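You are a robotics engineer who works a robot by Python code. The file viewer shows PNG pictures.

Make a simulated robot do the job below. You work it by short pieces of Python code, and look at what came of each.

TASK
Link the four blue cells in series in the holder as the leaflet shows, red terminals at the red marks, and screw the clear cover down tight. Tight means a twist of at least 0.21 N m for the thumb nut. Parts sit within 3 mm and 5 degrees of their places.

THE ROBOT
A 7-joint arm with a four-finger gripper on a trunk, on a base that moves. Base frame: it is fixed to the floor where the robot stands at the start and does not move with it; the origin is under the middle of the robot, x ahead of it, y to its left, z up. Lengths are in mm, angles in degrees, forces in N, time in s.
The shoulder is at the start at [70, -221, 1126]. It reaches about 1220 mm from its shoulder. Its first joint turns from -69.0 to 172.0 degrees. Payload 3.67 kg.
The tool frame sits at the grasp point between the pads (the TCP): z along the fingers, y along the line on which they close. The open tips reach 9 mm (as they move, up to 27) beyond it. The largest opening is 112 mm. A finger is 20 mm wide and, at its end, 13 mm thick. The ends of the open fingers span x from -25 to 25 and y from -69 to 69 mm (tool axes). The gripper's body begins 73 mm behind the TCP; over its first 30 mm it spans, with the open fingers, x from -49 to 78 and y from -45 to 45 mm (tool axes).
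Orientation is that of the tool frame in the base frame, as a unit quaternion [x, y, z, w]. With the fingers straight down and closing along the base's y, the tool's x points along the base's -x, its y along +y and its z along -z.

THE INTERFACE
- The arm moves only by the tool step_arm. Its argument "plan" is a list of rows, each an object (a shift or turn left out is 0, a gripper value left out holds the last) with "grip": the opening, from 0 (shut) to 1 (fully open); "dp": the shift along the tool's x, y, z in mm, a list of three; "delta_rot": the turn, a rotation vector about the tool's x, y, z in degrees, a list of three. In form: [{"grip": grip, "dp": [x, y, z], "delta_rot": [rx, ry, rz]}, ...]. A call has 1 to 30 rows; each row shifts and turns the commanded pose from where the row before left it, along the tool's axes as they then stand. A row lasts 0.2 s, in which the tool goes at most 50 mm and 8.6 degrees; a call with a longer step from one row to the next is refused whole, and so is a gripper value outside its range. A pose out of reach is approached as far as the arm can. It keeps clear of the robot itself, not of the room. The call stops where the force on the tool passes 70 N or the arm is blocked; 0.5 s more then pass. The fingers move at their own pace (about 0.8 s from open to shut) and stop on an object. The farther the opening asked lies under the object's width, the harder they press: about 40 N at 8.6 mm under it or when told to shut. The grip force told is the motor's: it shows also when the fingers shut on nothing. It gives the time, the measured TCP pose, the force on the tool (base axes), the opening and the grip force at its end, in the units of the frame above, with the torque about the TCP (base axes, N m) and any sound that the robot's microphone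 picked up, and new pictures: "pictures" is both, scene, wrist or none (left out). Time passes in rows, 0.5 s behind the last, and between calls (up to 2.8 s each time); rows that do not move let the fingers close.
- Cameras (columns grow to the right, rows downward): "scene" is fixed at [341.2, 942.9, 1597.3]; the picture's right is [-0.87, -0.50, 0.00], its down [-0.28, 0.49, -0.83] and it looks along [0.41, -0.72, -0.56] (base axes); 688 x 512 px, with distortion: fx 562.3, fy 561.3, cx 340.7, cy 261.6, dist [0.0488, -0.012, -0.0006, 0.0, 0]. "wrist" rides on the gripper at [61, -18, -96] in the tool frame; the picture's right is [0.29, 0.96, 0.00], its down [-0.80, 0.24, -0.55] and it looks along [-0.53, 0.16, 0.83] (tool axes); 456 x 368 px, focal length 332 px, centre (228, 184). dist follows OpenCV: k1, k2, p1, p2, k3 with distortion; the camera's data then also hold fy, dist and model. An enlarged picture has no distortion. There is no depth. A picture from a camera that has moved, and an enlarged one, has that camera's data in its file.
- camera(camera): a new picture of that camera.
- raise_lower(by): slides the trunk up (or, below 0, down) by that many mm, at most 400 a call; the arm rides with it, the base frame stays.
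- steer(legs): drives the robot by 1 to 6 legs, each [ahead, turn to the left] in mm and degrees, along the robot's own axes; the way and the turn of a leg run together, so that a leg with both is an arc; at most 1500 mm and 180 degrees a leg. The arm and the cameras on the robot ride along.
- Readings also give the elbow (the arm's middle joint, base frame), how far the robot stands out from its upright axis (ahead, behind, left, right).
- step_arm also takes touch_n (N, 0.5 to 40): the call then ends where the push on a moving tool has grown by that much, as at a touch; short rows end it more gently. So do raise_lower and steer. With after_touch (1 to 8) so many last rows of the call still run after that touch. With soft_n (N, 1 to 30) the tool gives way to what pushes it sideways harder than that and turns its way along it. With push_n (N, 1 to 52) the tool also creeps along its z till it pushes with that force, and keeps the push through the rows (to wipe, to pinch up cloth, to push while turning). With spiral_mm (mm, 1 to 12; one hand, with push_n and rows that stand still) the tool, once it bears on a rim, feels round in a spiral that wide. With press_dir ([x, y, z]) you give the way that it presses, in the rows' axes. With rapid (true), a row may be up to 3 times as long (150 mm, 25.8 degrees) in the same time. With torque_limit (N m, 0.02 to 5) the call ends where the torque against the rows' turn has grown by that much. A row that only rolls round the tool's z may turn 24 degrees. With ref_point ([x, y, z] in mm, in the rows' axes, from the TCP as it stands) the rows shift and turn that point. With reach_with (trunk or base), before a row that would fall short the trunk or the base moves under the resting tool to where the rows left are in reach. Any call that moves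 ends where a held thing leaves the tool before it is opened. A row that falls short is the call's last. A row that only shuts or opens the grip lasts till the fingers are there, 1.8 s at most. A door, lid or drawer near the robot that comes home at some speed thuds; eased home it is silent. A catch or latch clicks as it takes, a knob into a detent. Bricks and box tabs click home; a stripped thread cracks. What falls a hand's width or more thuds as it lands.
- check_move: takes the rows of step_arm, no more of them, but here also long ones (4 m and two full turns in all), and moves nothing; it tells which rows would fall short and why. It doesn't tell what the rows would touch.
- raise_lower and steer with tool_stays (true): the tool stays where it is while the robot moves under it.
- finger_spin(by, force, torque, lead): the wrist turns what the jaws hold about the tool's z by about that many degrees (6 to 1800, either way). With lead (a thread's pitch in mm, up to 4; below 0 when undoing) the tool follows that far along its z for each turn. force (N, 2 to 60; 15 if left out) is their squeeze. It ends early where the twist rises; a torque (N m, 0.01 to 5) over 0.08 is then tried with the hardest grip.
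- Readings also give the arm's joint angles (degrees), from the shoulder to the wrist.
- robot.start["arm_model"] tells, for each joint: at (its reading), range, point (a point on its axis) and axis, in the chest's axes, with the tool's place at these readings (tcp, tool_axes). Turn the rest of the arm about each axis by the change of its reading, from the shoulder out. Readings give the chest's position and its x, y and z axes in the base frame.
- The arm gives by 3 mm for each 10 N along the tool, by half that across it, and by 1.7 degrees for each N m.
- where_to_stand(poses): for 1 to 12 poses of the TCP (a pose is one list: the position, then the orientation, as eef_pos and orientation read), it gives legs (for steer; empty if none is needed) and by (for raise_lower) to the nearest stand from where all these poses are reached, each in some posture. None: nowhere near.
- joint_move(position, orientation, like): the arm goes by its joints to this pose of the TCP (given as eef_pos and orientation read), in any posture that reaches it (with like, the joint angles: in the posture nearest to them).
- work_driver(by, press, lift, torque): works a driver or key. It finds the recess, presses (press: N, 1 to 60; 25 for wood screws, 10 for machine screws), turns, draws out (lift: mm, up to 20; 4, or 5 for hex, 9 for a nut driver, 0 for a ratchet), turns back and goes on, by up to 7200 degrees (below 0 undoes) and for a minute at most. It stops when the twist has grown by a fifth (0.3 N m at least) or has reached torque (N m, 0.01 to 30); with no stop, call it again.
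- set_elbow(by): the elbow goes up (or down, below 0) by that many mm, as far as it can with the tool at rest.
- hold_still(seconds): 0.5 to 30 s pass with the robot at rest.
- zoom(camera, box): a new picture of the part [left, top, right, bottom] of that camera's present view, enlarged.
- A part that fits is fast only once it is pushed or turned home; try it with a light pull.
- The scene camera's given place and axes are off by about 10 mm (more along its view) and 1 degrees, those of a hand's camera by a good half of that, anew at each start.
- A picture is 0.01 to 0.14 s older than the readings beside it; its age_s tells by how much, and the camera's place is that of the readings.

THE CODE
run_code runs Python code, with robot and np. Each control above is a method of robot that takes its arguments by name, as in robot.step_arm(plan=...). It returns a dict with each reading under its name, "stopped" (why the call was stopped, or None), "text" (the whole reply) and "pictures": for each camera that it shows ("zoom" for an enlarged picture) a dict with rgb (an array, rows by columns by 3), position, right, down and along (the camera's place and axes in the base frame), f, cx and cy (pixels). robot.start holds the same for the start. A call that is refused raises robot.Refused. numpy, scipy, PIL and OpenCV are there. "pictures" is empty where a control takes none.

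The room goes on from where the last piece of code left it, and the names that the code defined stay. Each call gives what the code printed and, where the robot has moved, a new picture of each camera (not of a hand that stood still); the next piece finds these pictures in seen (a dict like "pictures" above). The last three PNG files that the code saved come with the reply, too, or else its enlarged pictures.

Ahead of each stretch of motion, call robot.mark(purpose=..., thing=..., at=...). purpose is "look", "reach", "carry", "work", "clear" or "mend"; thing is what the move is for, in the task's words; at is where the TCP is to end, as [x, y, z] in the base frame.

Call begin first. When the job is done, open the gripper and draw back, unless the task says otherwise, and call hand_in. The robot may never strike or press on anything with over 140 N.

Request:
begin()

```text
The code runs in /workdir/runs/start0.
clock: 0.0
eef_pos: [318.7, 302.8, 1179.5]
orientation: [0.0, 1.0, 0.0, -0.001]
contact_force: [-0.1, 1.0, 0.5]
moment: [0.03, -0.02, -0.01]
gripper_width: 111.9
gripper_force: 0.1
joint angles: [122.6, -4.7, 101.2, 108.8, 123.2, 86.6, -64.2]
elbow: [498.0, -144.7, 1410.2]
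trunk travel left (down, up): [-574.0, 266.0]
robot x, y, heading: [-1.4, 0.1, -0.1]
stands out: [598.0, 280.0, 381.0, 300.0]
chest position: [-0.9, 0.4, 1125.6]
chest axes: [[1.0, 0.0, -0.0001], [0.0, 1.0, 0.0001], [0.0001, -0.0001, 1.0]]
at 0 s; pictures: scene, wrist
```

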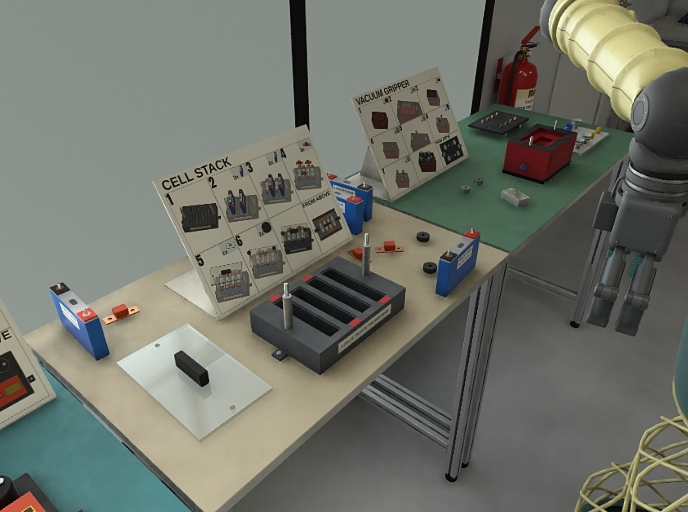

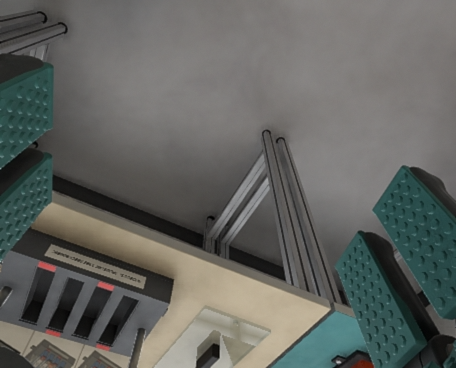

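```python
from PIL import Image
print(robot.start.keys())
print(robot.start['arm_model'])
for k,v in robot.start['pictures'].items():
    print(k,{a:b for a,b in v.items() if a!='rgb'})
z=robot.zoom(camera='scene',box=[150,120,360,320])
z=robot.zoom(camera='scene',box=[160,150,265,250])
z=robot.zoom(camera='scene',box=[245,130,350,230])
print(z['text'])
print({a:b for a,b in z['pictures']['zoom'].items() if a!='rgb'}, z['pictures']['zoom']['rgb'].shape)
```

```text
dict_keys(['stopped', 'text', 'clock', 'eef_pos', 'orientation', 'contact_force', 'moment', 'gripper_width', 'gripper_force', 'joint angles', 'elbow', 'trunk travel left (down, up)', 'robot x, y, heading', 'stands out', 'chest position', 'chest axes', 'pictures', 'arm_model'])
{'at': [122.56, -4.72, 101.19, 108.75, 123.15, 86.62, -64.2], 'range': [[-66.0, 170.0], [-23.0, 147.0], [-147.0, 147.0], [2.0, 144.0], [-164.0, 164.0], [-115.0, 115.0], [-172.0, 172.0]], 'point': [[69.8, -136.1, 0.1], [69.8, -221.4, 0.1], [200.8, -208.6, 83.8], [500.2, -142.9, 283.5], [460.7, 9.6, 294.5], [319.3, 303.1, 275.3], [319.3, 303.2, 220.3]], 'axis': [[0.0, -1.0, 0.0001], [0.5384, 0.0, -0.8427], [0.8399, 0.0823, 0.5365], [-0.5147, -0.1934, 0.8353], [-0.4333, 0.8993, -0.0587], [-0.9008, -0.4341, -0.0009], [0.0008, 0.0006, -1.0]], 'slides': [False, False, False, False, False, False, False], 'tcp': [319.5, 303.2, 53.8], 'tool_axes': [[-1.0, 0.0012, -0.0008], [0.0012, 1.0, 0.0006], [0.0008, 0.0006, -1.0]]}
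scene {'position': array([ 341.2,  942.9, 1597.3]), 'right': array([-0.8677, -0.4972,  0.    ]), 'down': array([-0.278 ,  0.4852, -0.829 ]), 'along': array([ 0.4122, -0.7193, -0.5592]), 'f': 562.3, 'cx': 340.7, 'cy': 261.6, 'fy': 561.3, 'dist': array([ 0.0488, -0.012 , -0.0006,  0.    ,  0.    ]), 'model': 'radial', 'age_s': 0.048}
wrist {'position': array([ 258.5,  284.8, 1275.3]), 'right': array([-2.874e-01,  9.578e-01,  2.000e-04]), 'down': array([0.797 , 0.2389, 0.5546]), 'along': array([ 0.5312,  0.1595, -0.8321]), 'f': 332.1, 'cx': 228.0, 'cy': 184.0, 'age_s': 0.032}
5.10 times; it has an f, cx and cy of its own
{'position': array([ 341.2,  942.9, 1597.3]), 'right': array([-0.8677, -0.4972,  0.    ]), 'down': array([-0.278 ,  0.4852, -0.829 ]), 'along': array([ 0.4122, -0.7193, -0.5592]), 'f': 2868.4, 'cx': 563.8, 'cy': 670.5, 'age_s': 0.048} (510, 688, 3)
at 0 s; pictures: 002_zoom.png, 003_zoom.png, 004_zoom.png
```

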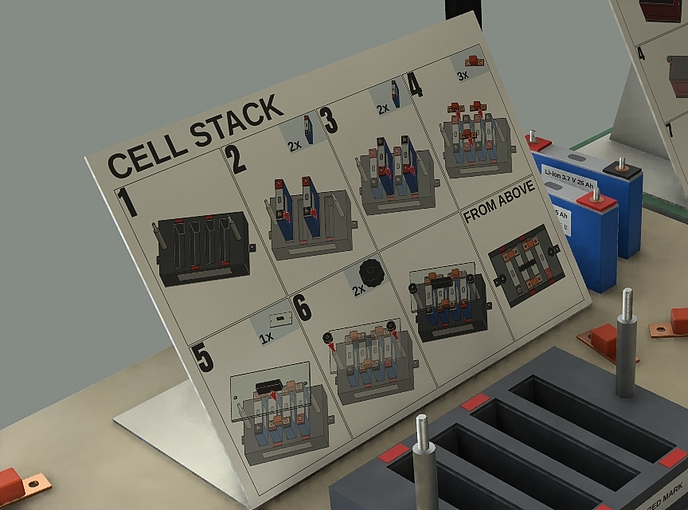

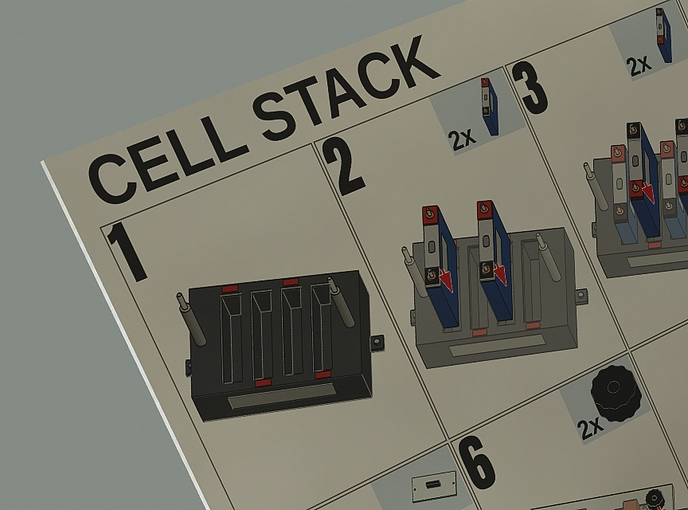

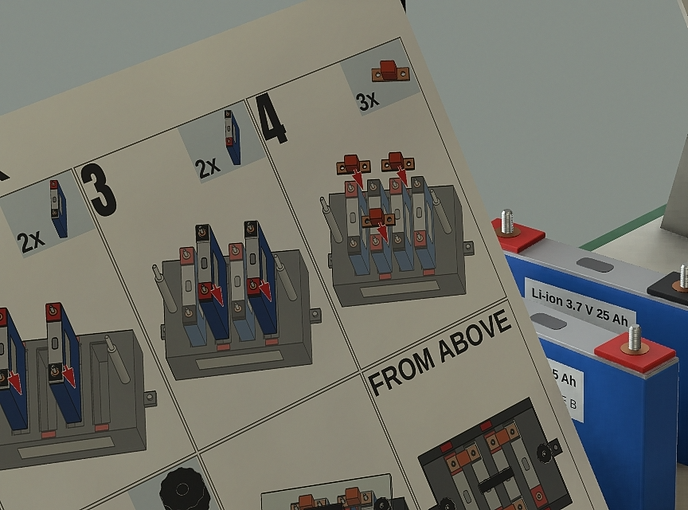

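```python
z=robot.zoom(camera='scene',box=[275,195,355,262])
z=robot.zoom(camera='scene',box=[200,230,300,310])
z=robot.zoom(camera='scene',box=[280,140,340,200])
```

```text
at 0 s; pictures: 005_zoom.png, 006_zoom.png, 007_zoom.png
```

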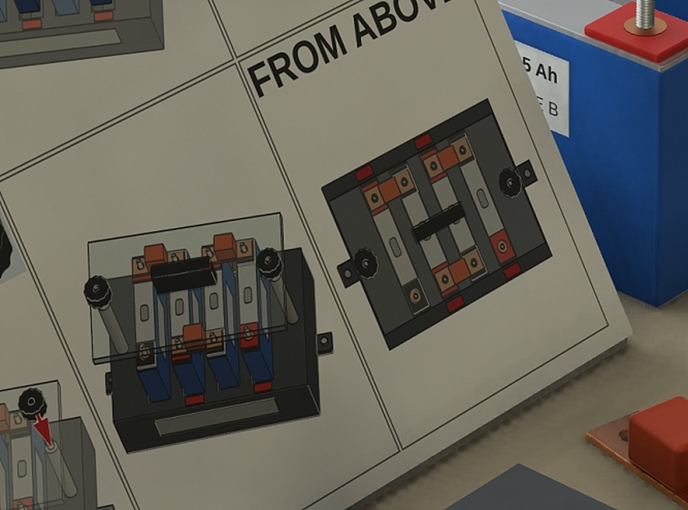

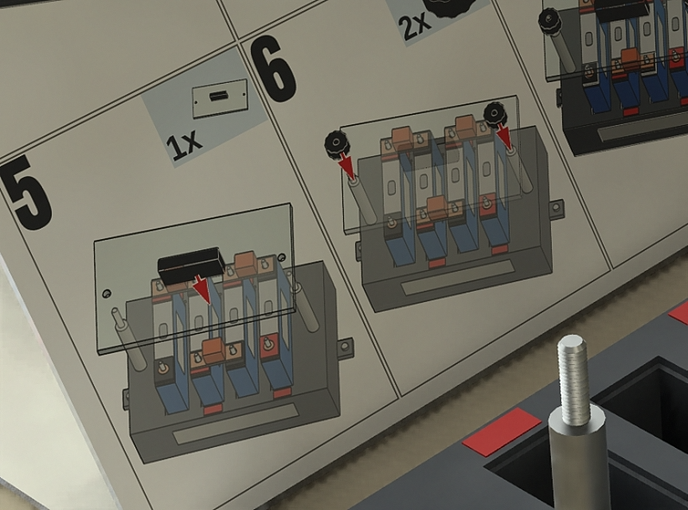

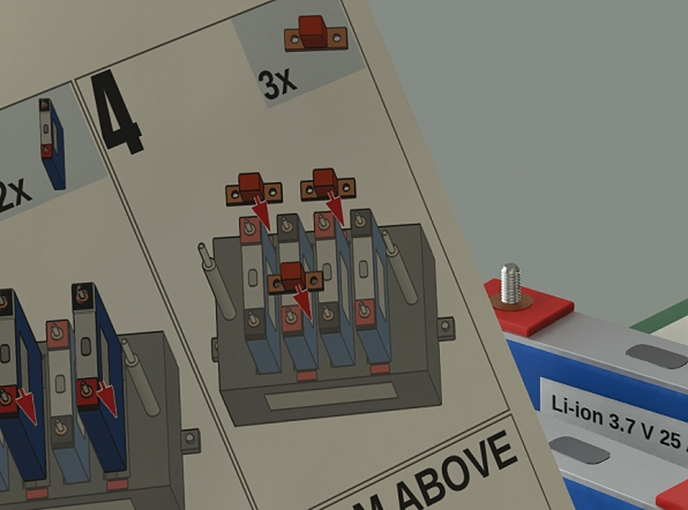

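```python
Z={}
Z['holder']=robot.zoom(camera='scene',box=[235,225,425,380])['pictures']['zoom']
Z['right']=robot.zoom(camera='scene',box=[320,165,500,305])['pictures']['zoom']
Z['left']=robot.zoom(camera='scene',box=[30,265,280,450])['pictures']['zoom']
```

```text
at 0 s; pictures: 008_zoom.png, 009_zoom.png, 010_zoom.png
```

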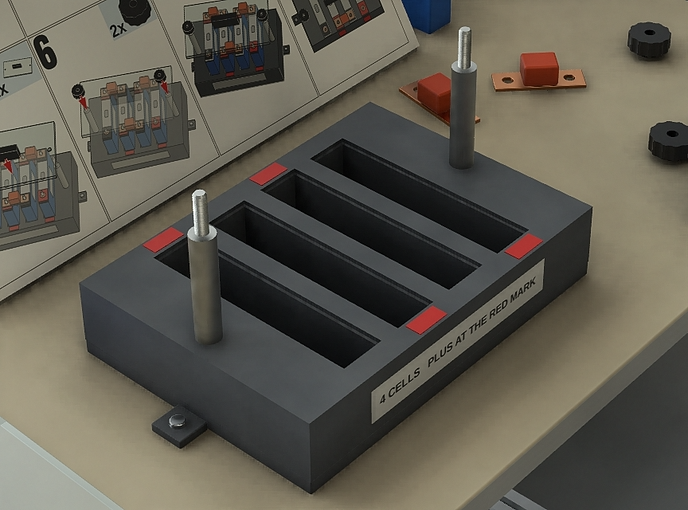

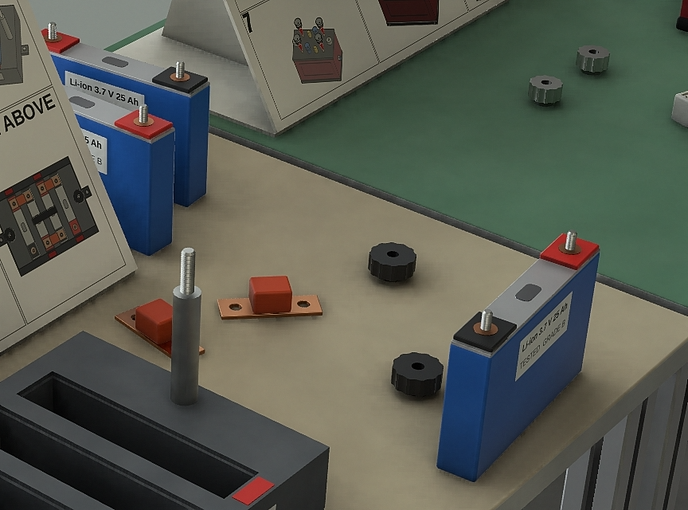

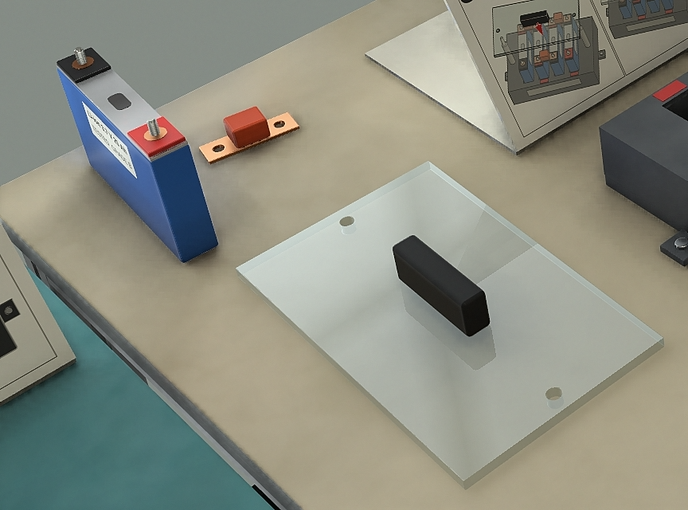

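```python
Z['w0']=robot.zoom(camera='wrist',box=[0,215,190,368])['pictures']['zoom']
Z['w1']=robot.zoom(camera='wrist',box=[140,260,360,368])['pictures']['zoom']
for k in Z: print(k,Z[k]['f'],Z[k]['cx'],Z[k]['cy'],Z[k]['rgb'].shape)
```

```text
holder 1848.0 378.9 120.5 (510, 688, 3)
right 2046.7 92.7 351.4 (510, 688, 3)
left 1554.4 851.1 -9.6 (510, 688, 3)
w0 797.1 547.2 -73.6 (368, 456, 3)
w1 688.4 182.4 -13.4 (368, 456, 3)
at 0 s; pictures: 011_zoom.png, 012_zoom.png
```

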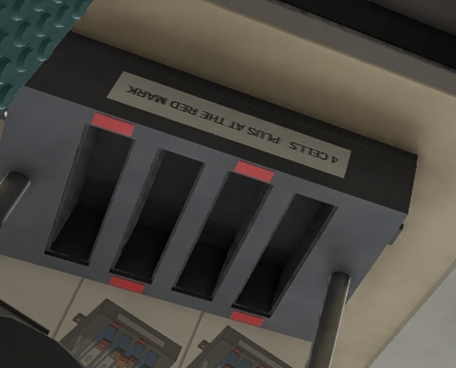

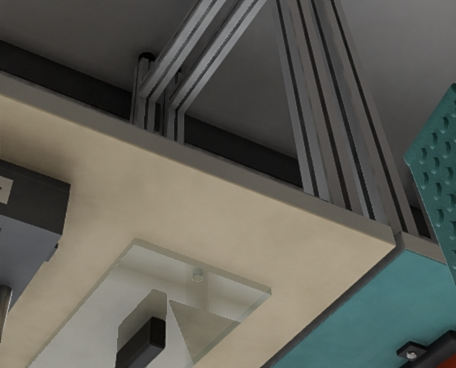

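```python
import cv2, pickle
from scipy.spatial.transform import Rotation as Rot
from scipy.optimize import least_squares
np.set_printoptions(precision=2,suppress=True,linewidth=150)
def ray(c,u,v):
    if 'dist' in c:
        K=np.array([[c['f'],0,c['cx']],[0,c['fy'],c['cy']],[0,0,1]])
        x,y=cv2.undistortPoints(np.array([[[u,v]]],float),K,np.array(c['dist']))[0,0]
    else:
        x,y=(u-c['cx'])/c['f'],(v-c['cy'])/c['f']
    d=x*np.array(c['right'])+y*np.array(c['down'])+np.array(c['along'])
    return np.array(c['position'],float),d/np.linalg.norm(d)
def onz(c,u,v,z):
    o,d=ray(c,u,v); return o+d*(z-o[2])/d[2]
def tri(*obs):
    A=np.zeros((3,3));b=np.zeros(3);rs=[]
    for c,u,v in obs:
        o,d=ray(c,u,v);M=np.eye(3)-np.outer(d,d);A+=M;b+=M@o;rs.append((o,M))
    p=np.linalg.solve(A,b)
    return p,[float(np.linalg.norm(M@(p-o))) for o,M in rs]
def proj(c,P):
    d=np.array(P,float)-c['position']
    z=d@c['along'];return np.stack([c['cx']+c['f']*(d@c['right'])/z,c['cy']+c['f']*(d@c['down'])/z],-1)
def redblobs(c,mn=30):
    im=c['rgb'].astype(int)
    m=((im[...,0]>im[...,1]*1.6)&(im[...,0]>im[...,2]*1.6)&(im[...,0]>100)).astype(np.uint8)
    n,l,s,ce=cv2.connectedComponentsWithStats(m)
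    return [(ce[i].round(1),s[i,4]) for i in range(1,n) if s[i,4]>mn]
print(redblobs(Z['holder']));print(redblobs(Z['w0']))
h=Z['holder'];w=Z['w0']
for a,b in [((164,239),(247,319)),((268,174),(127,285)),((426,320),(254,171)),((523,245),(113,125)),((309,422),(408,213)),((309,493),(417,155))]:
    print(tri((h,*a),(w,*b)))
for a,b in [((465,483),(271,294)),((663,340),(133,243)),((554,394),(198,276))]:
    print(tri((Z['left'],*a),(Z['w1'],*b)))
```

```text
[(array([343.9,  18.2]), np.int32(36)), (array([537.7,  61.1]), np.int32(611)), (array([436.8,  84. ]), np.int32(502)), (array([  8. , 165.4]), np.int32(38)), (array([267.7, 173.2]), np.int32(390)), (array([162.6, 239.1]), np.int32(462)), (array([523.3, 245.5]), np.int32(466)), (array([425.9, 319.4]), np.int32(551))]
[(array([112.5, 124. ]), np.int32(478)), (array([253.8, 171. ]), np.int32(420)), (array([126.6, 284.5]), np.int32(292)), (array([246.3, 318.4]), np.int32(267))]
(array([896.29, 236.71, 921.53]), [8.230201806294994, 8.230201806295044])
(array([879.72, 146.05, 919.31]), [8.279287623452955, 8.279287623452953])
(array([723.69, 224.17, 918.76]), [6.426797417163212, 6.426797417162957])
(array([706.13, 133.7 , 918.08]), [5.977487507760849, 5.977487507760689])
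(array([736.62, 330.71, 920.15]), [5.928645599535441, 5.928645599535364])
(array([738.57, 330.51, 867.07]), [6.522632471503013, 6.522632471502847])
(array([822.6 , 549.43, 878.09]), [8.682009575350946, 8.682009575350662])
(array([790.29, 401.97, 874.24]), [8.131846171459047, 8.131846171459005])
(array([819.45, 473.05, 876.65]), [7.195142561988421, 7.195142561988552])
at 0 s; pictures: none, as the robot has not moved
```

```python
def zs(name,cx,cy,w=100,cam='scene'):
    hh=w*(512/688 if cam=='scene' else 368/456)
    Z[name]=robot.zoom(camera=cam,box=[cx-w/2,cy-hh/2,cx+w/2,cy+hh/2])['pictures']['zoom'];return Z[name]
zs('cA',92,320,114);zs('cB',452,262,114);zs('cC',365,215,114)
T=868
for n,c,pts in [('cellA base',Z['left'],[(183,263),(217,245),(92,166)]),('linkL',Z['left'],[(219,148),(279,124)]),('cover',Z['left'],[(347,221),(554,394),(236,268),(431,161),(663,340),(465,483)]),
 ('cellB base',Z['right'],[(437,468),(475,482),(583,371)]),('cellC',Z['right'],[(150,255),(172,244)]),('cellD',Z['right'],[(188,207),(206,197)]),('nuts',Z['right'],[(392,270),(417,382)]),('links',Z['right'],[(233,307),(305,305),(133,318)]),
 ('leaflet',Z['right'],[(135,272)]),('leafletL',Z['left'],[(517,153),(364,54)])]:
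    print(n,[onz(c,*p,T) for p in pts])
```

```text
cellA base [array([1103.43,  507.64,  868.  ]), array([1097.42,  484.32,  868.  ]), array([1239.95,  471.85,  868.  ])]
linkL [array([1176.64,  412.39,  868.  ]), array([1159.82,  370.75,  868.  ])]
cover [array([1038.61,  423.25,  868.  ]), array([817.57, 473.66, 868.  ]), array([1069.12,  493.41,  868.  ]), array([1032.38,  346.53,  868.  ]), array([785.91, 404.95, 868.  ]), array([820.02, 550.67, 868.  ])]
cellB base [array([642.33,  10.51, 868.  ]), array([618.08,  12.11, 868.  ]), array([ 600.54, -129.26,  868.  ])]
cellC [array([ 903.44, -117.18,  868.  ]), array([ 897.22, -137.58,  868.  ])]
cellD [array([ 911.3 , -188.36,  868.  ]), array([ 906.74, -207.49,  868.  ])]
nuts [array([ 751.94, -181.49,  868.  ]), array([686.4 , -66.12, 868.  ])]
links [array([824.62, -86.48, 868.  ]), array([ 784.52, -112.27,  868.  ]), array([875.34, -42.12, 868.  ])]
leaflet [array([901.7 , -92.71, 868.  ])]
leafletL [array([984.35, 308.72, 868.  ]), array([1168.4 ,  274.44,  868.  ])]
at 0 s; pictures: 013_zoom.png, 014_zoom.png, 015_zoom.png
```

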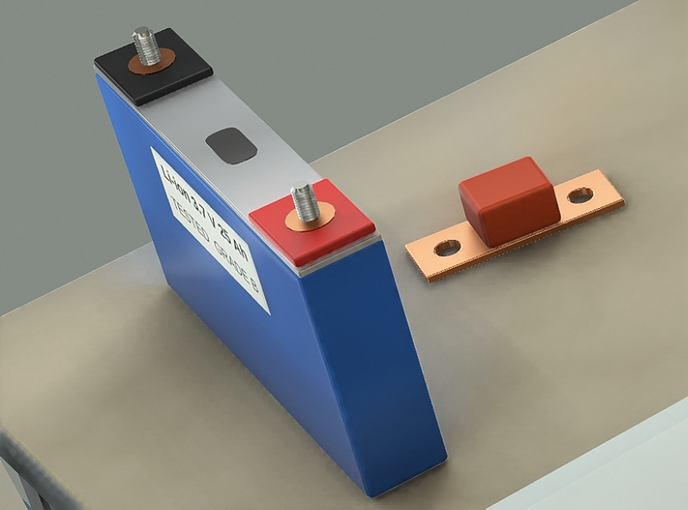

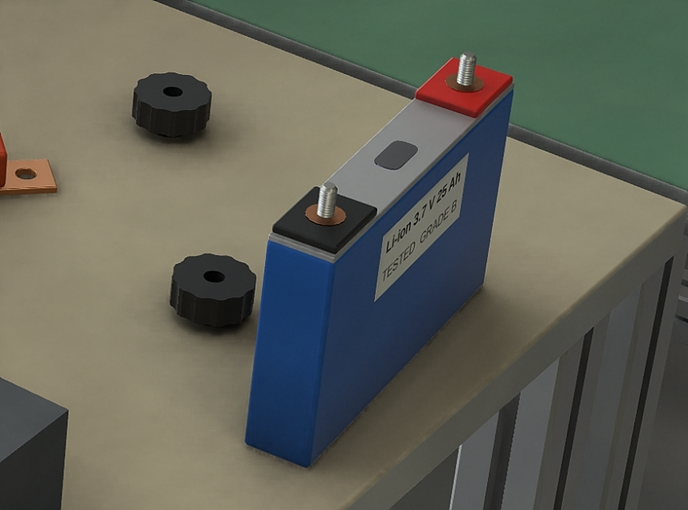

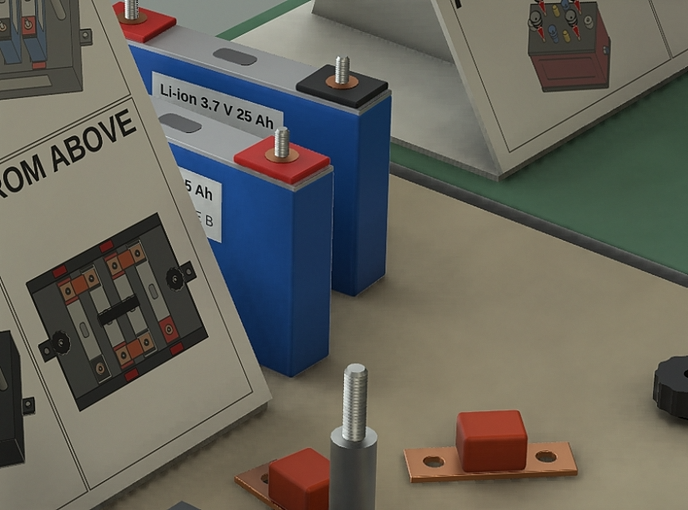

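```python
def vheight(c,base,u,v):
    o,d=ray(c,u,v); t=((base[:2]-o[:2])@d[:2])/(d[:2]@d[:2]); return o+t*d
c=Z['cA'];b=onz(c,371,497,T);print(b,vheight(c,b,300,272));b=onz(c,447,461,T);print(b,vheight(c,b,383,236))
c=Z['cB'];b=onz(c,310,467,T);print(b,vheight(c,b,334,257));b=onz(c,246,443,T);print(b,vheight(c,b,269,235));b=onz(c,484,286,T);print(b,vheight(c,b,514,85))
c=Z['cC'];b=onz(c,291,377,T);print(b,vheight(c,b,293,187));b=onz(c,354,296,T);print(b,vheight(c,b,360,113))
c=Z['holder'];b=onz(c,309,493,T);print('holder',b,vheight(c,b,309,422))
H=920
print([onz(c,*p,H) for p in [(309,422),(80,283),(371,102),(593,207)]])
b=onz(c,208,336,H);print('post',b,vheight(c,b,202,233),vheight(c,b,199,193))
b=onz(c,461,162,H);print('post',b,vheight(c,b,464,66),vheight(c,b,465,29))
S=robot.start['pictures']['scene']
for n,c,pts in [('A',Z['cA'],[(310,217),(152,61)]),('B',Z['cB'],[(465,82),(326,213)]),('C',Z['cC'],[(282,154),(179,123)]),('D',Z['cC'],[(132,18),(342,81)])]:
    p=[onz(c,*q,T+98) for q in pts];print(n,p,np.linalg.norm(p[0]-p[1]),np.degrees(np.arctan2(*(p[0]-p[1])[[1,0]])))
# leaflet
bl=onz(S,219,320,T);br=onz(S,354,240,T);print(bl,br)
e=(br-bl)/np.linalg.norm(br-bl)
for b,q in [(bl,(154,177)),(br,(305,125))]:
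    o,d=ray(S,*q);t=((b-o)@e)/(d@e);print(o+t*d)
print('table',[onz(S,*q,T) for q in [(510,251),(21,337),(215,511),(190,511)]])
```

```text
[1103.95  507.04  868.  ] [1103.58  506.4   957.06]
[1096.3   484.45  868.  ] [1095.56  483.23  957.25]
[617.72  11.58 868.  ] [618.89  11.93 957.37]
[642.6    9.71 868.  ] [643.09   9.87 957.1 ]
[ 601.05 -127.81  868.  ] [ 601.94 -127.59  957.21]
[ 903.6  -115.88  868.  ] [ 904.09 -115.61  956.82]
[ 912.06 -188.32  868.  ] [ 911.85 -188.43  955.75]
holder [731.79 337.72 868.  ] [730.86 337.12 920.23]
[array([730.99, 336.91, 920.  ]), array([907.06, 304.05, 920.  ]), array([855.96,  55.2 , 920.  ]), array([679.46,  88.7 , 920.  ])]
post [816.25 306.01 920.  ] [815.84 305.7  992.35] [ 815.97  305.8  1018.97]
post [771.87  86.64 920.  ] [771.82  86.61 992.02] [ 771.89   86.65 1018.47]
A [array([1110.76,  494.13,  966.  ]), array([1216.01,  466.4 ,  966.  ])] 108.84239353184925 165.24234107967308
B [array([ 614.4 , -106.11,  966.  ]), array([627.06,   0.51, 966.  ])] 107.36048986933841 -96.77422394688264
C [array([ 913.17, -122.8 ,  966.  ]), array([ 962.6 , -125.74,  966.  ])] 49.51795796067171 176.5967250253586
D [array([1029.82, -201.28,  966.  ]), array([ 922.79, -192.6 ,  966.  ])] 107.38616866906867 -4.635268041766841
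[986.17 308.14 868.  ] [897.71 -94.03 868.  ]
[1125.51  277.5  1136.2 ]
[1051.78 -127.92 1121.19]
table [array([ 552.2 , -234.18,  868.  ]), array([1280.23,  532.66,  868.  ]), array([721.61, 630.34, 868.  ]), array([751.81, 647.27, 868.  ])]
at 0 s; pictures: none, as the robot has not moved
```

```python
zs('g0',600,250,260);zs('g1',620,290,130)
zs('wf',228,184,456,'wrist')
print(proj(Z['g1'],robot.start['eef_pos']))
```

```text
Traceback (most recent call last):
  File "code8", line 2, in <module>
    zs('g0',600,250,260);zs('g1',620,290,130)
    ~~^^^^^^^^^^^^^^^^^^
  File "code6", line 4, in zs
    Z[name]=robot.zoom(camera=cam,box=[cx-w/2,cy-hh/2,cx+w/2,cy+hh/2])['pictures']['zoom'];return Z[name]
            ~~~~~~~~~~^^^^^^^^^^^^^^^^^^^^^^^^^^^^^^^^^^^^^^^^^^^^^^^^
Refused: 730.0 is not a number from 0 to 688
at 0 s; pictures: none, as the robot has not moved
```

```python
zs('g0',558,250,260);zs('g1',620,290,130)
zs('wf',228,184,456,'wrist')
print(proj(Z['g1'],robot.start['eef_pos']))
```

```text
[352.2  287.77]
at 0 s; pictures: 016_zoom.png, 017_zoom.png, 018_zoom.png
```

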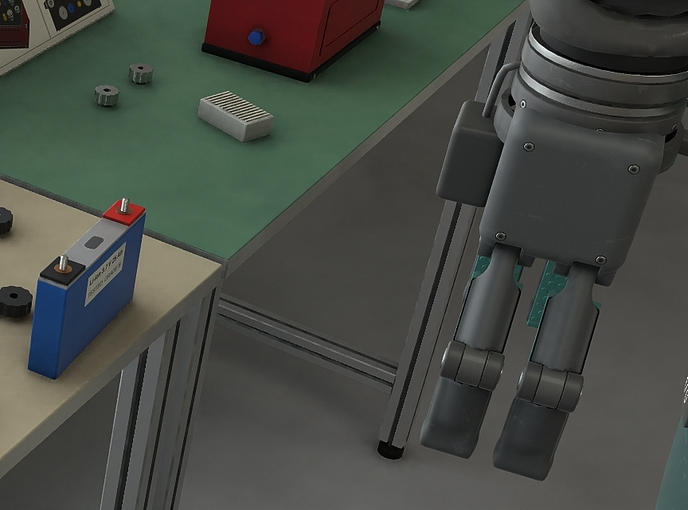

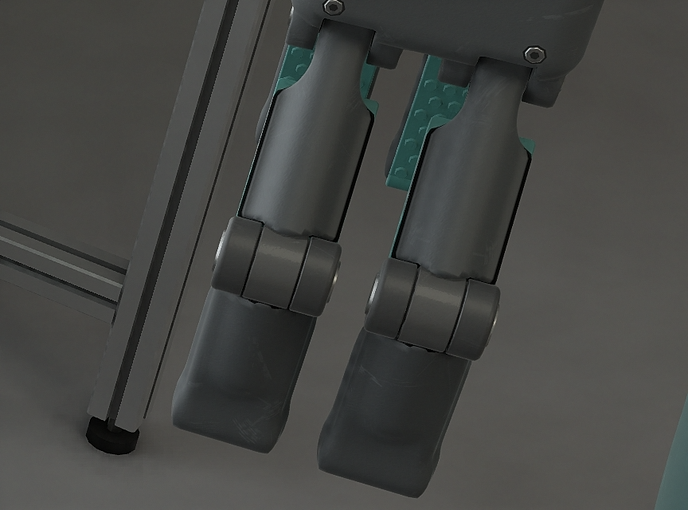

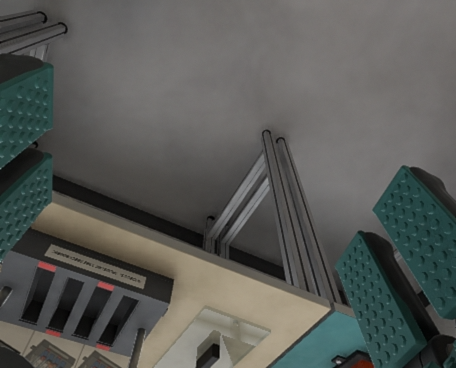

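```python
def Rt(yaw,pitch=0,roll=0):
    # yaw: heading of tool -x in base; pitch>0 leans the body toward tool +x
    return Rot.from_euler('z',yaw,degrees=True)*Rot.from_quat([0,1,0,0])*Rot.from_euler('y',-pitch,degrees=True)*Rot.from_euler('x',roll,degrees=True)
print(Rt(0,30).as_matrix())
def pose(p,*a): return [float(x) for x in list(p)+list(Rt(*a).as_quat())]
P={'A':([1163,480,962],-15),'B':([621,-53,962],-97),'C':([970,-139,962],-14,25),'D':([976,-197,962],-5),'H':([794,196,970],-11.5),'Hup':([794,196,1130],-11.5),
'L1':([1168,391,897],-22-90),'cov':([928,448,905],-13),'Hl':([847,185,1000],-101.5),'N1':([752,-181,897],-11),'N2':([686,-66,897],-11),'L2':([804,-99,897],-147)}
r=robot.where_to_stand(poses=[pose(*v) for v in P.values()]);print(r['text'])
AM=robot.start['arm_model']
q0=np.array(AM['at']);rng=np.array(AM['range']);PT=np.array(AM['point']);AX=np.array(AM['axis'])
def fk(q,full=False):
    R=np.eye(3);t=np.zeros(3);pts=[]
    for i in range(7):
        pts.append(R@PT[i]+t)
        Ri=Rot.from_rotvec(AX[i]/np.linalg.norm(AX[i])*np.radians(q[i]-q0[i])).as_matrix()
        t=t+R@(PT[i]-Ri@PT[i]);R=R@Ri
    p=R@np.array(AM['tcp'])+t;Rr=R@np.array(AM['tool_axes']).T
    return (p,Rr,np.array(pts)) if full else (p,Rr)
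for e in [2,20,40,60,108,130,144]:
    q=q0.copy();q[3]=e;_,_,pts=fk(q,True);print(e,np.linalg.norm(pts[5]-pts[1]))
```

```text
[[-0.87  0.    0.5 ]
 [ 0.    1.    0.  ]
 [-0.5   0.   -0.87]]
legs: [[0.0, 56.3], [540.8, 0.0], [0.0, -56.3]]
by: 0.0
2 1001.0797382195856
20 997.4867242037567
40 964.7591986916091
60 902.7726835124648
108 647.7305016357273
130 490.2193787838652
144 380.46041136038076
at 0 s; pictures: scene, wrist
```

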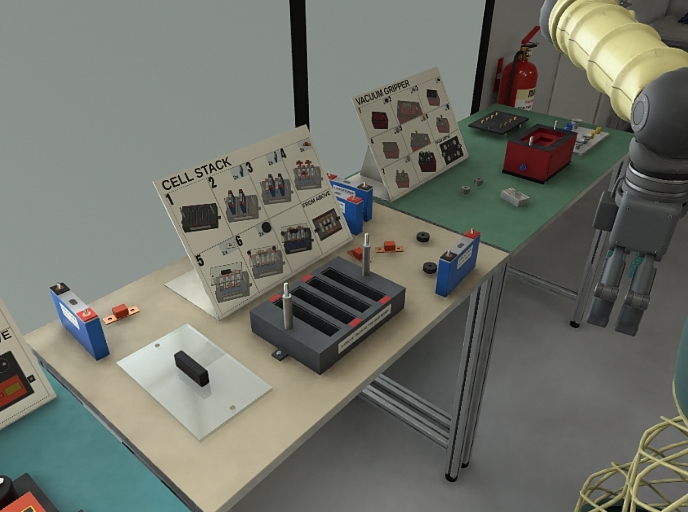

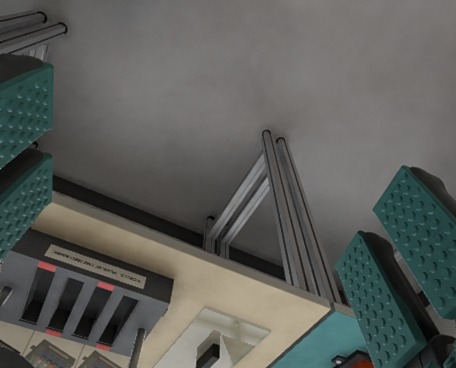

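```python
def ik(p,R,base,qs,cz=1125.6):
    Rb=Rot.from_euler('z',base[2],degrees=True).as_matrix()
    pl=Rb.T@(np.array(p,float)-[base[0],base[1],cz]);Rl=Rb.T@R.as_matrix()
    def f(q):
        pp,RR=fk(q)
        return np.r_[pp-pl,Rot.from_matrix(RR@Rl.T).as_rotvec()*500,(q-qs)*0.01,((q-rng.mean(1))/np.ptp(rng,axis=1)*2)**5*1.0]
    s=least_squares(f,np.clip(qs,rng[:,0]+.1,rng[:,1]-.1),bounds=(rng[:,0],rng[:,1]))
    el=Rb@fk(s.x,True)[2][3]+[base[0],base[1],cz]
    return s.x,np.linalg.norm(s.fun[:6]),el
for base in [(230,450,0),(170,410,20)]:
    print(base)
    qh,e,el=ik(P['Hup'][0],Rt(-11.5),base,q0)
    for k,v in P.items():
        q,e,el=ik(v[0],Rt(*v[1:]),base,qh);print(k,q.round(0),round(e,1),el.round(0))
```

```text
(230, 450, 0)
A [ 103.   11.   72.   61.  109.   83. -119.] 0.0 [ 806.  160. 1230.]
B [103. 105.  87. 138.  95.  99. -49.] 0.0 [ 207. -284. 1102.]
C [ 117.   79.   63.  104.   79.   69. -139.] 0.0 [ 425. -275. 1171.]
D [ 114.   70.   64.   82.   98.   88. -165.] 0.0 [ 497. -248. 1197.]
H [ 119.   62.   65.  129.  101.   82. -105.] 0.0 [ 547. -214. 1247.]
Hup [ 132.   59.   69.  123.  116.   93. -109.] 0.0 [ 526. -202. 1313.]
L1 [102.  18.  65.  65. 110.  76. -26.] 0.0 [ 797.  102. 1219.]
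cov [107.  28.  70. 105. 101.  74. -94.] 0.0 [ 759.   14. 1249.]
Hl [124.  58.  61. 121. 105.  82. -21.] 0.0 [ 559. -197. 1280.]
N1 [ 111.   96.   70.  114.   88.   92. -151.] 0.0 [ 284. -292. 1106.]
N2 [ 109.   99.   72.  131.   88.   92. -137.] 0.0 [ 261. -291. 1100.]
L2 [116.  87.  62. 115.  90.  88.  -5.] 0.0 [ 362. -289. 1137.]
(170, 410, 20)
A [ 103.   32.   70.   63.  106.   84. -117.] 0.0 [ 818.  147. 1221.]
B [ 93. 126.  97. 139.  96.  97. -50.] 0.0 [ 204. -284. 1118.]
C [ 116.  102.   73.  106.   72.   80. -141.] 0.0 [ 433. -279. 1085.]
D [ 118.   93.   70.   85.   88.   98. -163.] 0.0 [ 503. -259. 1119.]
H [ 123.   84.   64.  130.   97.   93. -102.] 0.0 [ 567. -227. 1162.]
Hup [ 138.   79.   67.  124.  111.  105. -102.] 0.0 [ 579. -213. 1216.]
L1 [103.  39.  65.  67. 106.  79. -23.] 0.0 [ 807.   84. 1204.]
cov [107.  49.  68. 107.  98.  78. -92.] 0.0 [ 773.    2. 1221.]
Hl [126.  81.  63. 123.  99.  94. -18.] 0.0 [ 583. -216. 1181.]
N1 [  99.  117.   84.  115.   87.   93. -151.] 0.0 [ 285. -294. 1092.]
N2 [  98.  120.   84.  132.   88.   94. -137.] 0.0 [ 262. -292. 1089.]
L2 [106. 109.  78. 116.  87.  95.  -5.] 0.0 [ 364. -291. 1082.]
at 0 s; pictures: none, as the robot has not moved
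```

```python
ST=robot.start
LOG=[]
def upd(r,show=True):
    global ST
    ST=r;LOG.append({k:v for k,v in r.items() if k!='pictures'})
    if show:
        R=Rot.from_quat(r['orientation']);M=R.as_matrix()
        print('t',r['clock'],'p',r['eef_pos'],'yaw %.2f'%np.degrees(np.arctan2(-M[1,0],-M[0,0])),'zax',M[:,2].round(3).tolist(),'F',r['contact_force'],'M',r['moment'],'w',r['gripper_width'],r['gripper_force'],'stop',r['stopped'])
        print('   q',r['joint angles'],'elbow',r['elbow'])
    return r
for k in ['w0','w1','wf']: Z[k]['tcp']=np.array(ST['eef_pos']);Z[k]['quat']=np.array(ST['orientation'])
robot.mark(purpose='reach',thing='blue cells (one stand for the whole bench)',at=[529,753,1179])
r=upd(robot.steer(legs=[[0,65],[497,0],[0,-65]]));print(r['text'])
```

```text
t 8.7 p [537.2, 755.4, 1178.6] yaw -1.15 zax [0.0, 0.0, -1.0] F [0.1, -0.1, 0.7] M [-0.01, 0.02, 0.0] w 111.9 0.1 stop None
   q [122.5, -4.8, 101.2, 108.7, 123.1, 86.6, -64.2] elbow [713.0, 306.5, 1408.7]
clock: 8.7
eef_pos: [537.2, 755.4, 1178.6]
orientation: [0.01, 1.0, 0.0, 0.0]
contact_force: [0.1, -0.1, 0.7]
moment: [-0.01, 0.02, 0.0]
gripper_width: 111.9
gripper_force: 0.1
joint angles: [122.5, -4.8, 101.2, 108.7, 123.1, 86.6, -64.2]
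elbow: [713.0, 306.5, 1408.7]
trunk travel left (down, up): [-574.0, 266.0]
robot x, y, heading: [215.0, 457.6, -1.1]
stands out: [598.0, 280.0, 382.0, 300.0]
chest position: [212.0, 457.6, 1125.6]
chest axes: [[0.9998, -0.0183, -0.0001], [0.0183, 0.9998, -0.0002], [0.0001, 0.0002, 1.0]]
at 9 s; pictures: scene, wrist
```

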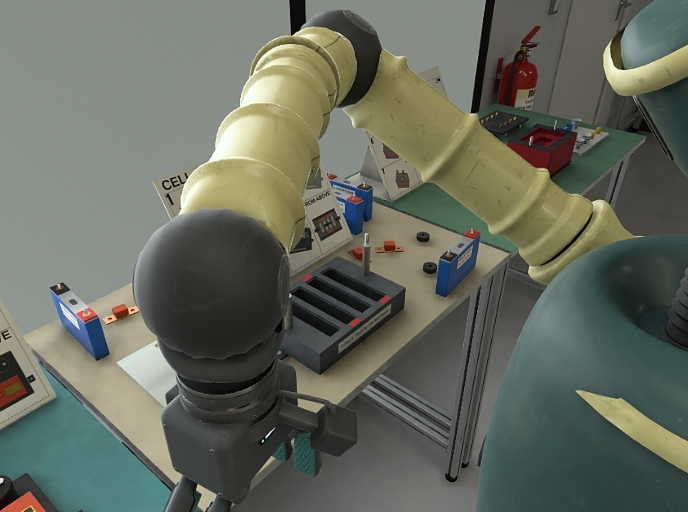

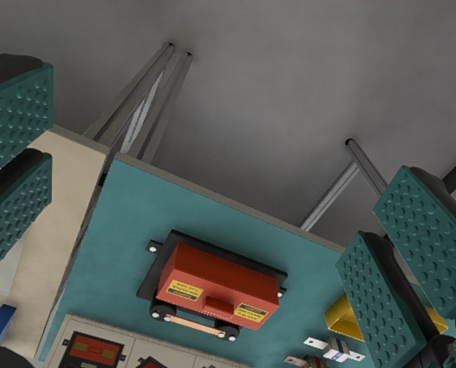

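```python
from scipy.spatial.transform import Slerp
def cur(): return np.array(ST['eef_pos'],float),Rot.from_quat(ST['orientation'])
CMD=list(cur())
def mkrows(wps,start=None,step=42,rstep=7.5,blend=30,ease=True):
    # wps: (pos,Rot,grip mm or None); corners are rounded
    p0,R0=start if start is not None else CMD
    ps=[np.array(p0,float)]+[np.array(w[0],float) for w in wps];Rs=[R0]+[w[1] for w in wps]
    d=[max(np.linalg.norm(ps[i+1]-ps[i])/step,np.degrees((Rs[i].inv()*Rs[i+1]).magnitude())/rstep,1e-3) for i in range(len(wps))]
    s=np.r_[0,np.cumsum(d)];sl=Slerp(s,Rot.concatenate(Rs));PS=np.array(ps)
    lin=lambda t:np.array([np.interp(t,s,PS[:,k]) for k in range(3)])
    def pos(t):
        for i in range(1,len(ps)-1):
            b=min(blend/step,d[i-1]/2,d[i]/2)
            if b>0 and abs(t-s[i])<b:
                u=(t-s[i]+b)/(2*b);return (1-u)**2*lin(s[i]-b)+2*u*(1-u)*ps[i]+u*u*lin(s[i]+b)
        return lin(t)
    L=s[-1]
    if ease and L>2:
        n=int(np.ceil(L+1));w=np.ones(n);w[0]=w[-1]=.5
    else:
        n=int(np.ceil(L-1e-6));n=max(n,1);w=np.ones(n)
    ts=np.minimum(np.cumsum(w)/w.sum()*L,L)
    rows=[];p,R=ps[0],R0
    for t in ts:
        pn,Rn=pos(t),sl(t)
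        row={'dp':[float(x) for x in R.inv().apply(pn-p)],'delta_rot':[float(x) for x in (R.inv()*Rn).as_rotvec(degrees=True)]}
        i=min(max(np.searchsorted(s,t-1e-9)-1,0),len(wps)-1)
        if len(wps[i])>2 and wps[i][2] is not None: row['grip']=float(wps[i][2])/112
        rows.append(row);p,R=pn,Rn
    return rows
def go(wps,step=42,rstep=7.5,blend=30,extra=[],start=None,**kw):
    global CMD
    rows=mkrows(wps,start,step,rstep,blend)+extra
    r=upd(robot.step_arm(plan=rows,**kw))
    CMD=[np.array(wps[-1][0],float),wps[-1][1]]
    p,R=cur();print('   rows',len(rows),'err',p-CMD[0],(R*CMD[1].inv()).as_rotvec(degrees=True))
    if r['stopped']: CMD=list(cur());print(r['text'])
    return r
def chk(wps,**kw):
    print(robot.check_move(plan=mkrows(wps,**kw))['text'])
def tag(c):
    c['tcp']=np.array(ST['eef_pos']);c['quat']=np.array(ST['orientation']);c['w']=ST['gripper_width'];return c
def mosaic(name,cam='wrist',n=3):
    # one sharp wide picture made of zooms (robot stands still)
    W,Hh=(456,368) if cam=='wrist' else (688,512)
    base=robot.camera(camera=cam)['pictures'][cam]
    out=np.zeros((Hh*n,W*n,3),np.float32);wt=np.zeros((Hh*n,W*n,1),np.float32)
    F=base['f']*n;CX=base['cx']*n;CY=base['cy']*n
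    for i in range(n):
        for j in range(n):
            x0=max(0,min(i*W/n-3,W-W/n-6));y0=max(0,min(j*Hh/n-3,Hh-Hh/n-6))
            z=robot.zoom(camera=cam,box=[x0,y0,min(W,x0+W/n+6),min(Hh,y0+Hh/n+6)])['pictures']['zoom']
            k=F/z['f'];M=np.array([[k,0,(CX-.5)-k*(z['cx']-.5)],[0,k,(CY-.5)-k*(z['cy']-.5)]])
            out+=cv2.warpAffine(z['rgb'].astype(np.float32),M,(W*n,Hh*n));wt[...,0]+=cv2.warpAffine(np.ones(z['rgb'].shape[:2],np.float32),M,(W*n,Hh*n))
    c={k:np.array(base[k]) for k in ['position','right','down','along']}
    c.update(f=F,cx=CX-.5,cy=CY-.5,rgb=(out/np.maximum(wt,1e-3)).clip(0,255).astype(np.uint8),cam=cam)
    Z[name]=tag(c);Image.fromarray(c['rgb']).save(name+'.png');return c
wp=[([690,280,1100],Rt(-42),None)]
chk(wp+[([621,-53,1030],Rt(-97)),([621,-53,962],Rt(-97))])
robot.mark(purpose='reach',thing='blue cell (front right)',at=[621,-53,962])
go(wp);mosaic('m1');
```

```text
every row is in reach
t 12.0 p [690.8, 279.3, 1098.8] yaw -41.84 zax [-0.002, 0.007, -1.0] F [-0.4, -0.3, 0.5] M [0.0, 0.04, -0.01] w 111.9 0.0 stop None
   q [116.7, 56.2, 88.5, 134.1, 115.3, 94.1, -60.4] elbow [558.3, -181.9, 1270.8]
   rows 14 err [ 0.8 -0.7 -1.2] [0.4  0.09 0.16]
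at 12 s; pictures: scene, wrist, m1.png
```

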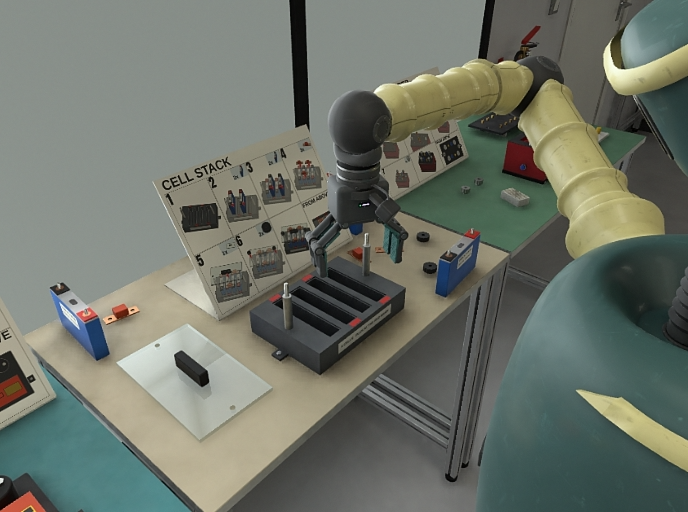

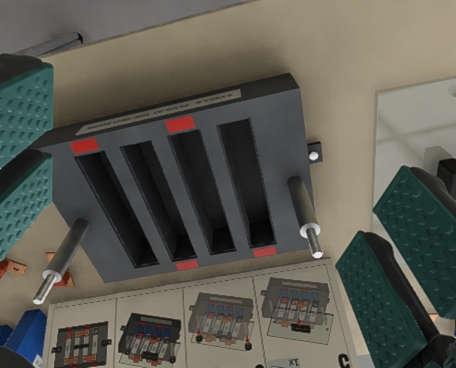

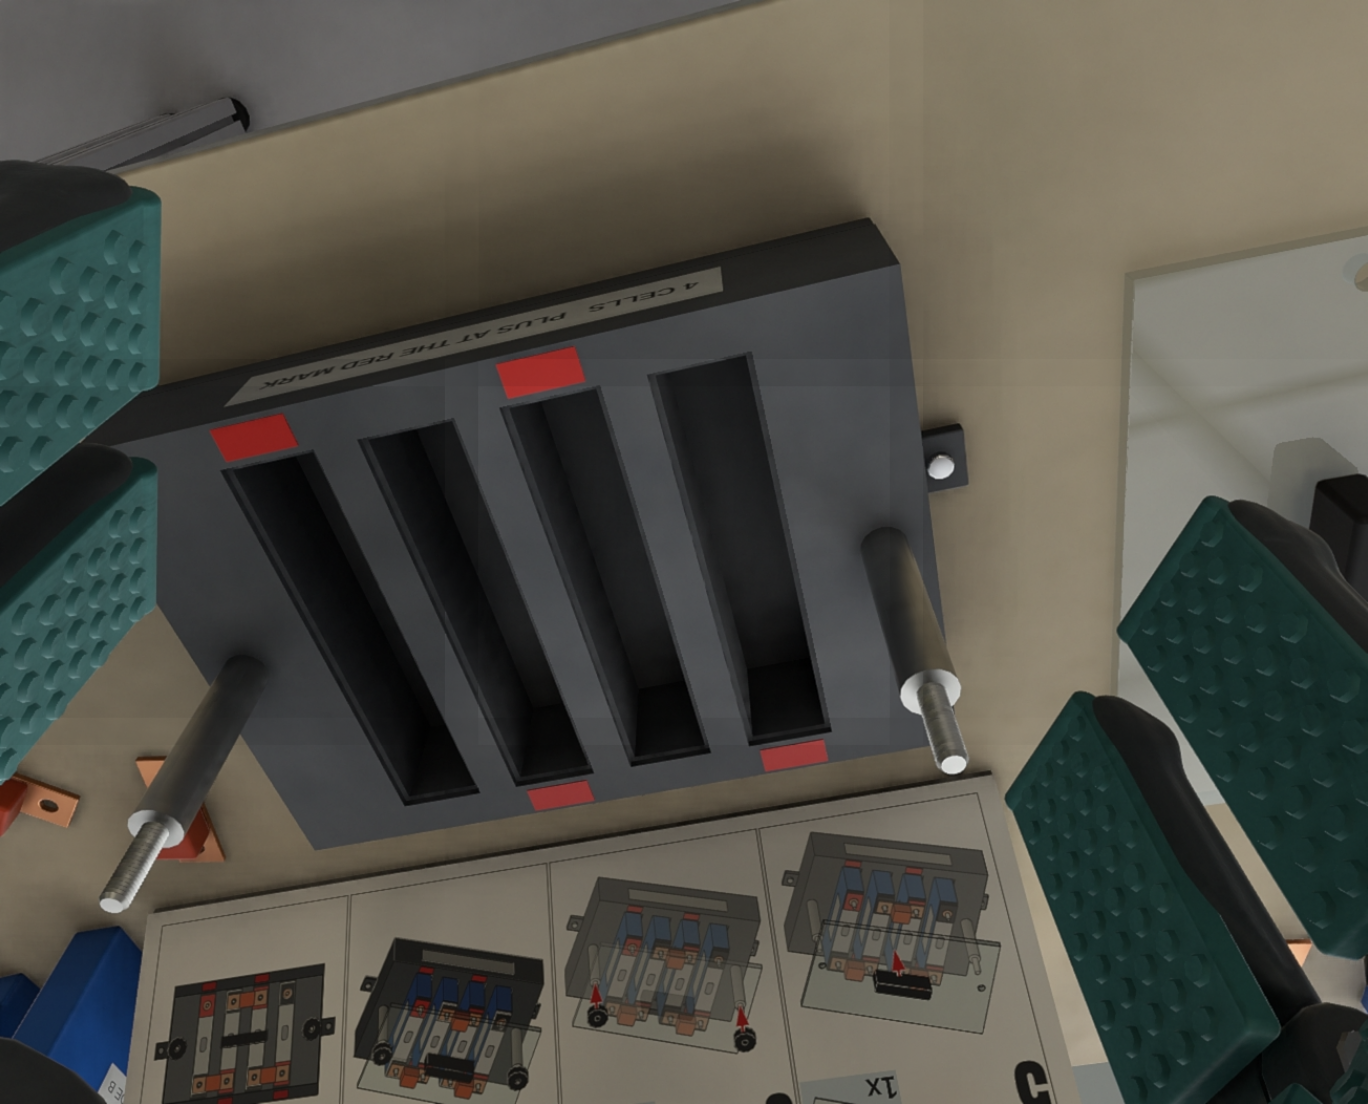

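```python
def sproj(P):
    d=np.array(P,float)-S['position'];z=d@S['along'];x=d@S['right']/z;y=d@S['down']/z;r2=x*x+y*y;k=1+.0488*r2-.012*r2*r2
    return np.array([S['cx']+S['f']*x*k,S['cy']+S['fy']*y*k])
def szoom(name,P,w=114):
    u,v=sproj(P);hh=w*512/688
    u=np.clip(u,w/2+.01,688-w/2-.01);v=np.clip(v,hh/2+.01,512-hh/2-.01)
    c=tag(zs(name,u,v,w));c['cam']='scene';Image.fromarray(c['rgb']).save(name+'.png');return c
szoom('sg1',cur()[0]+[0,0,55],150)
go([([645,110,1065],Rt(-80),64)]);mosaic('m2');szoom('sg2',cur()[0]+[0,0,55],150);
```

```text
t 14.6 p [646.4, 109.3, 1066.0] yaw -79.86 zax [-0.002, 0.001, -1.0] F [-0.1, -0.2, -0.5] M [-0.01, -0.02, -0.02] w 63.8 0.0 stop None
   q [119.3, 80.5, 84.1, 138.9, 110.9, 101.3, -40.8] elbow [374.5, -272.9, 1182.4]
   rows 7 err [ 1.4 -0.7  1. ] [0.07 0.09 0.14]
at 15 s; pictures: scene, wrist, sg1.png, m2.png, sg2.png
```

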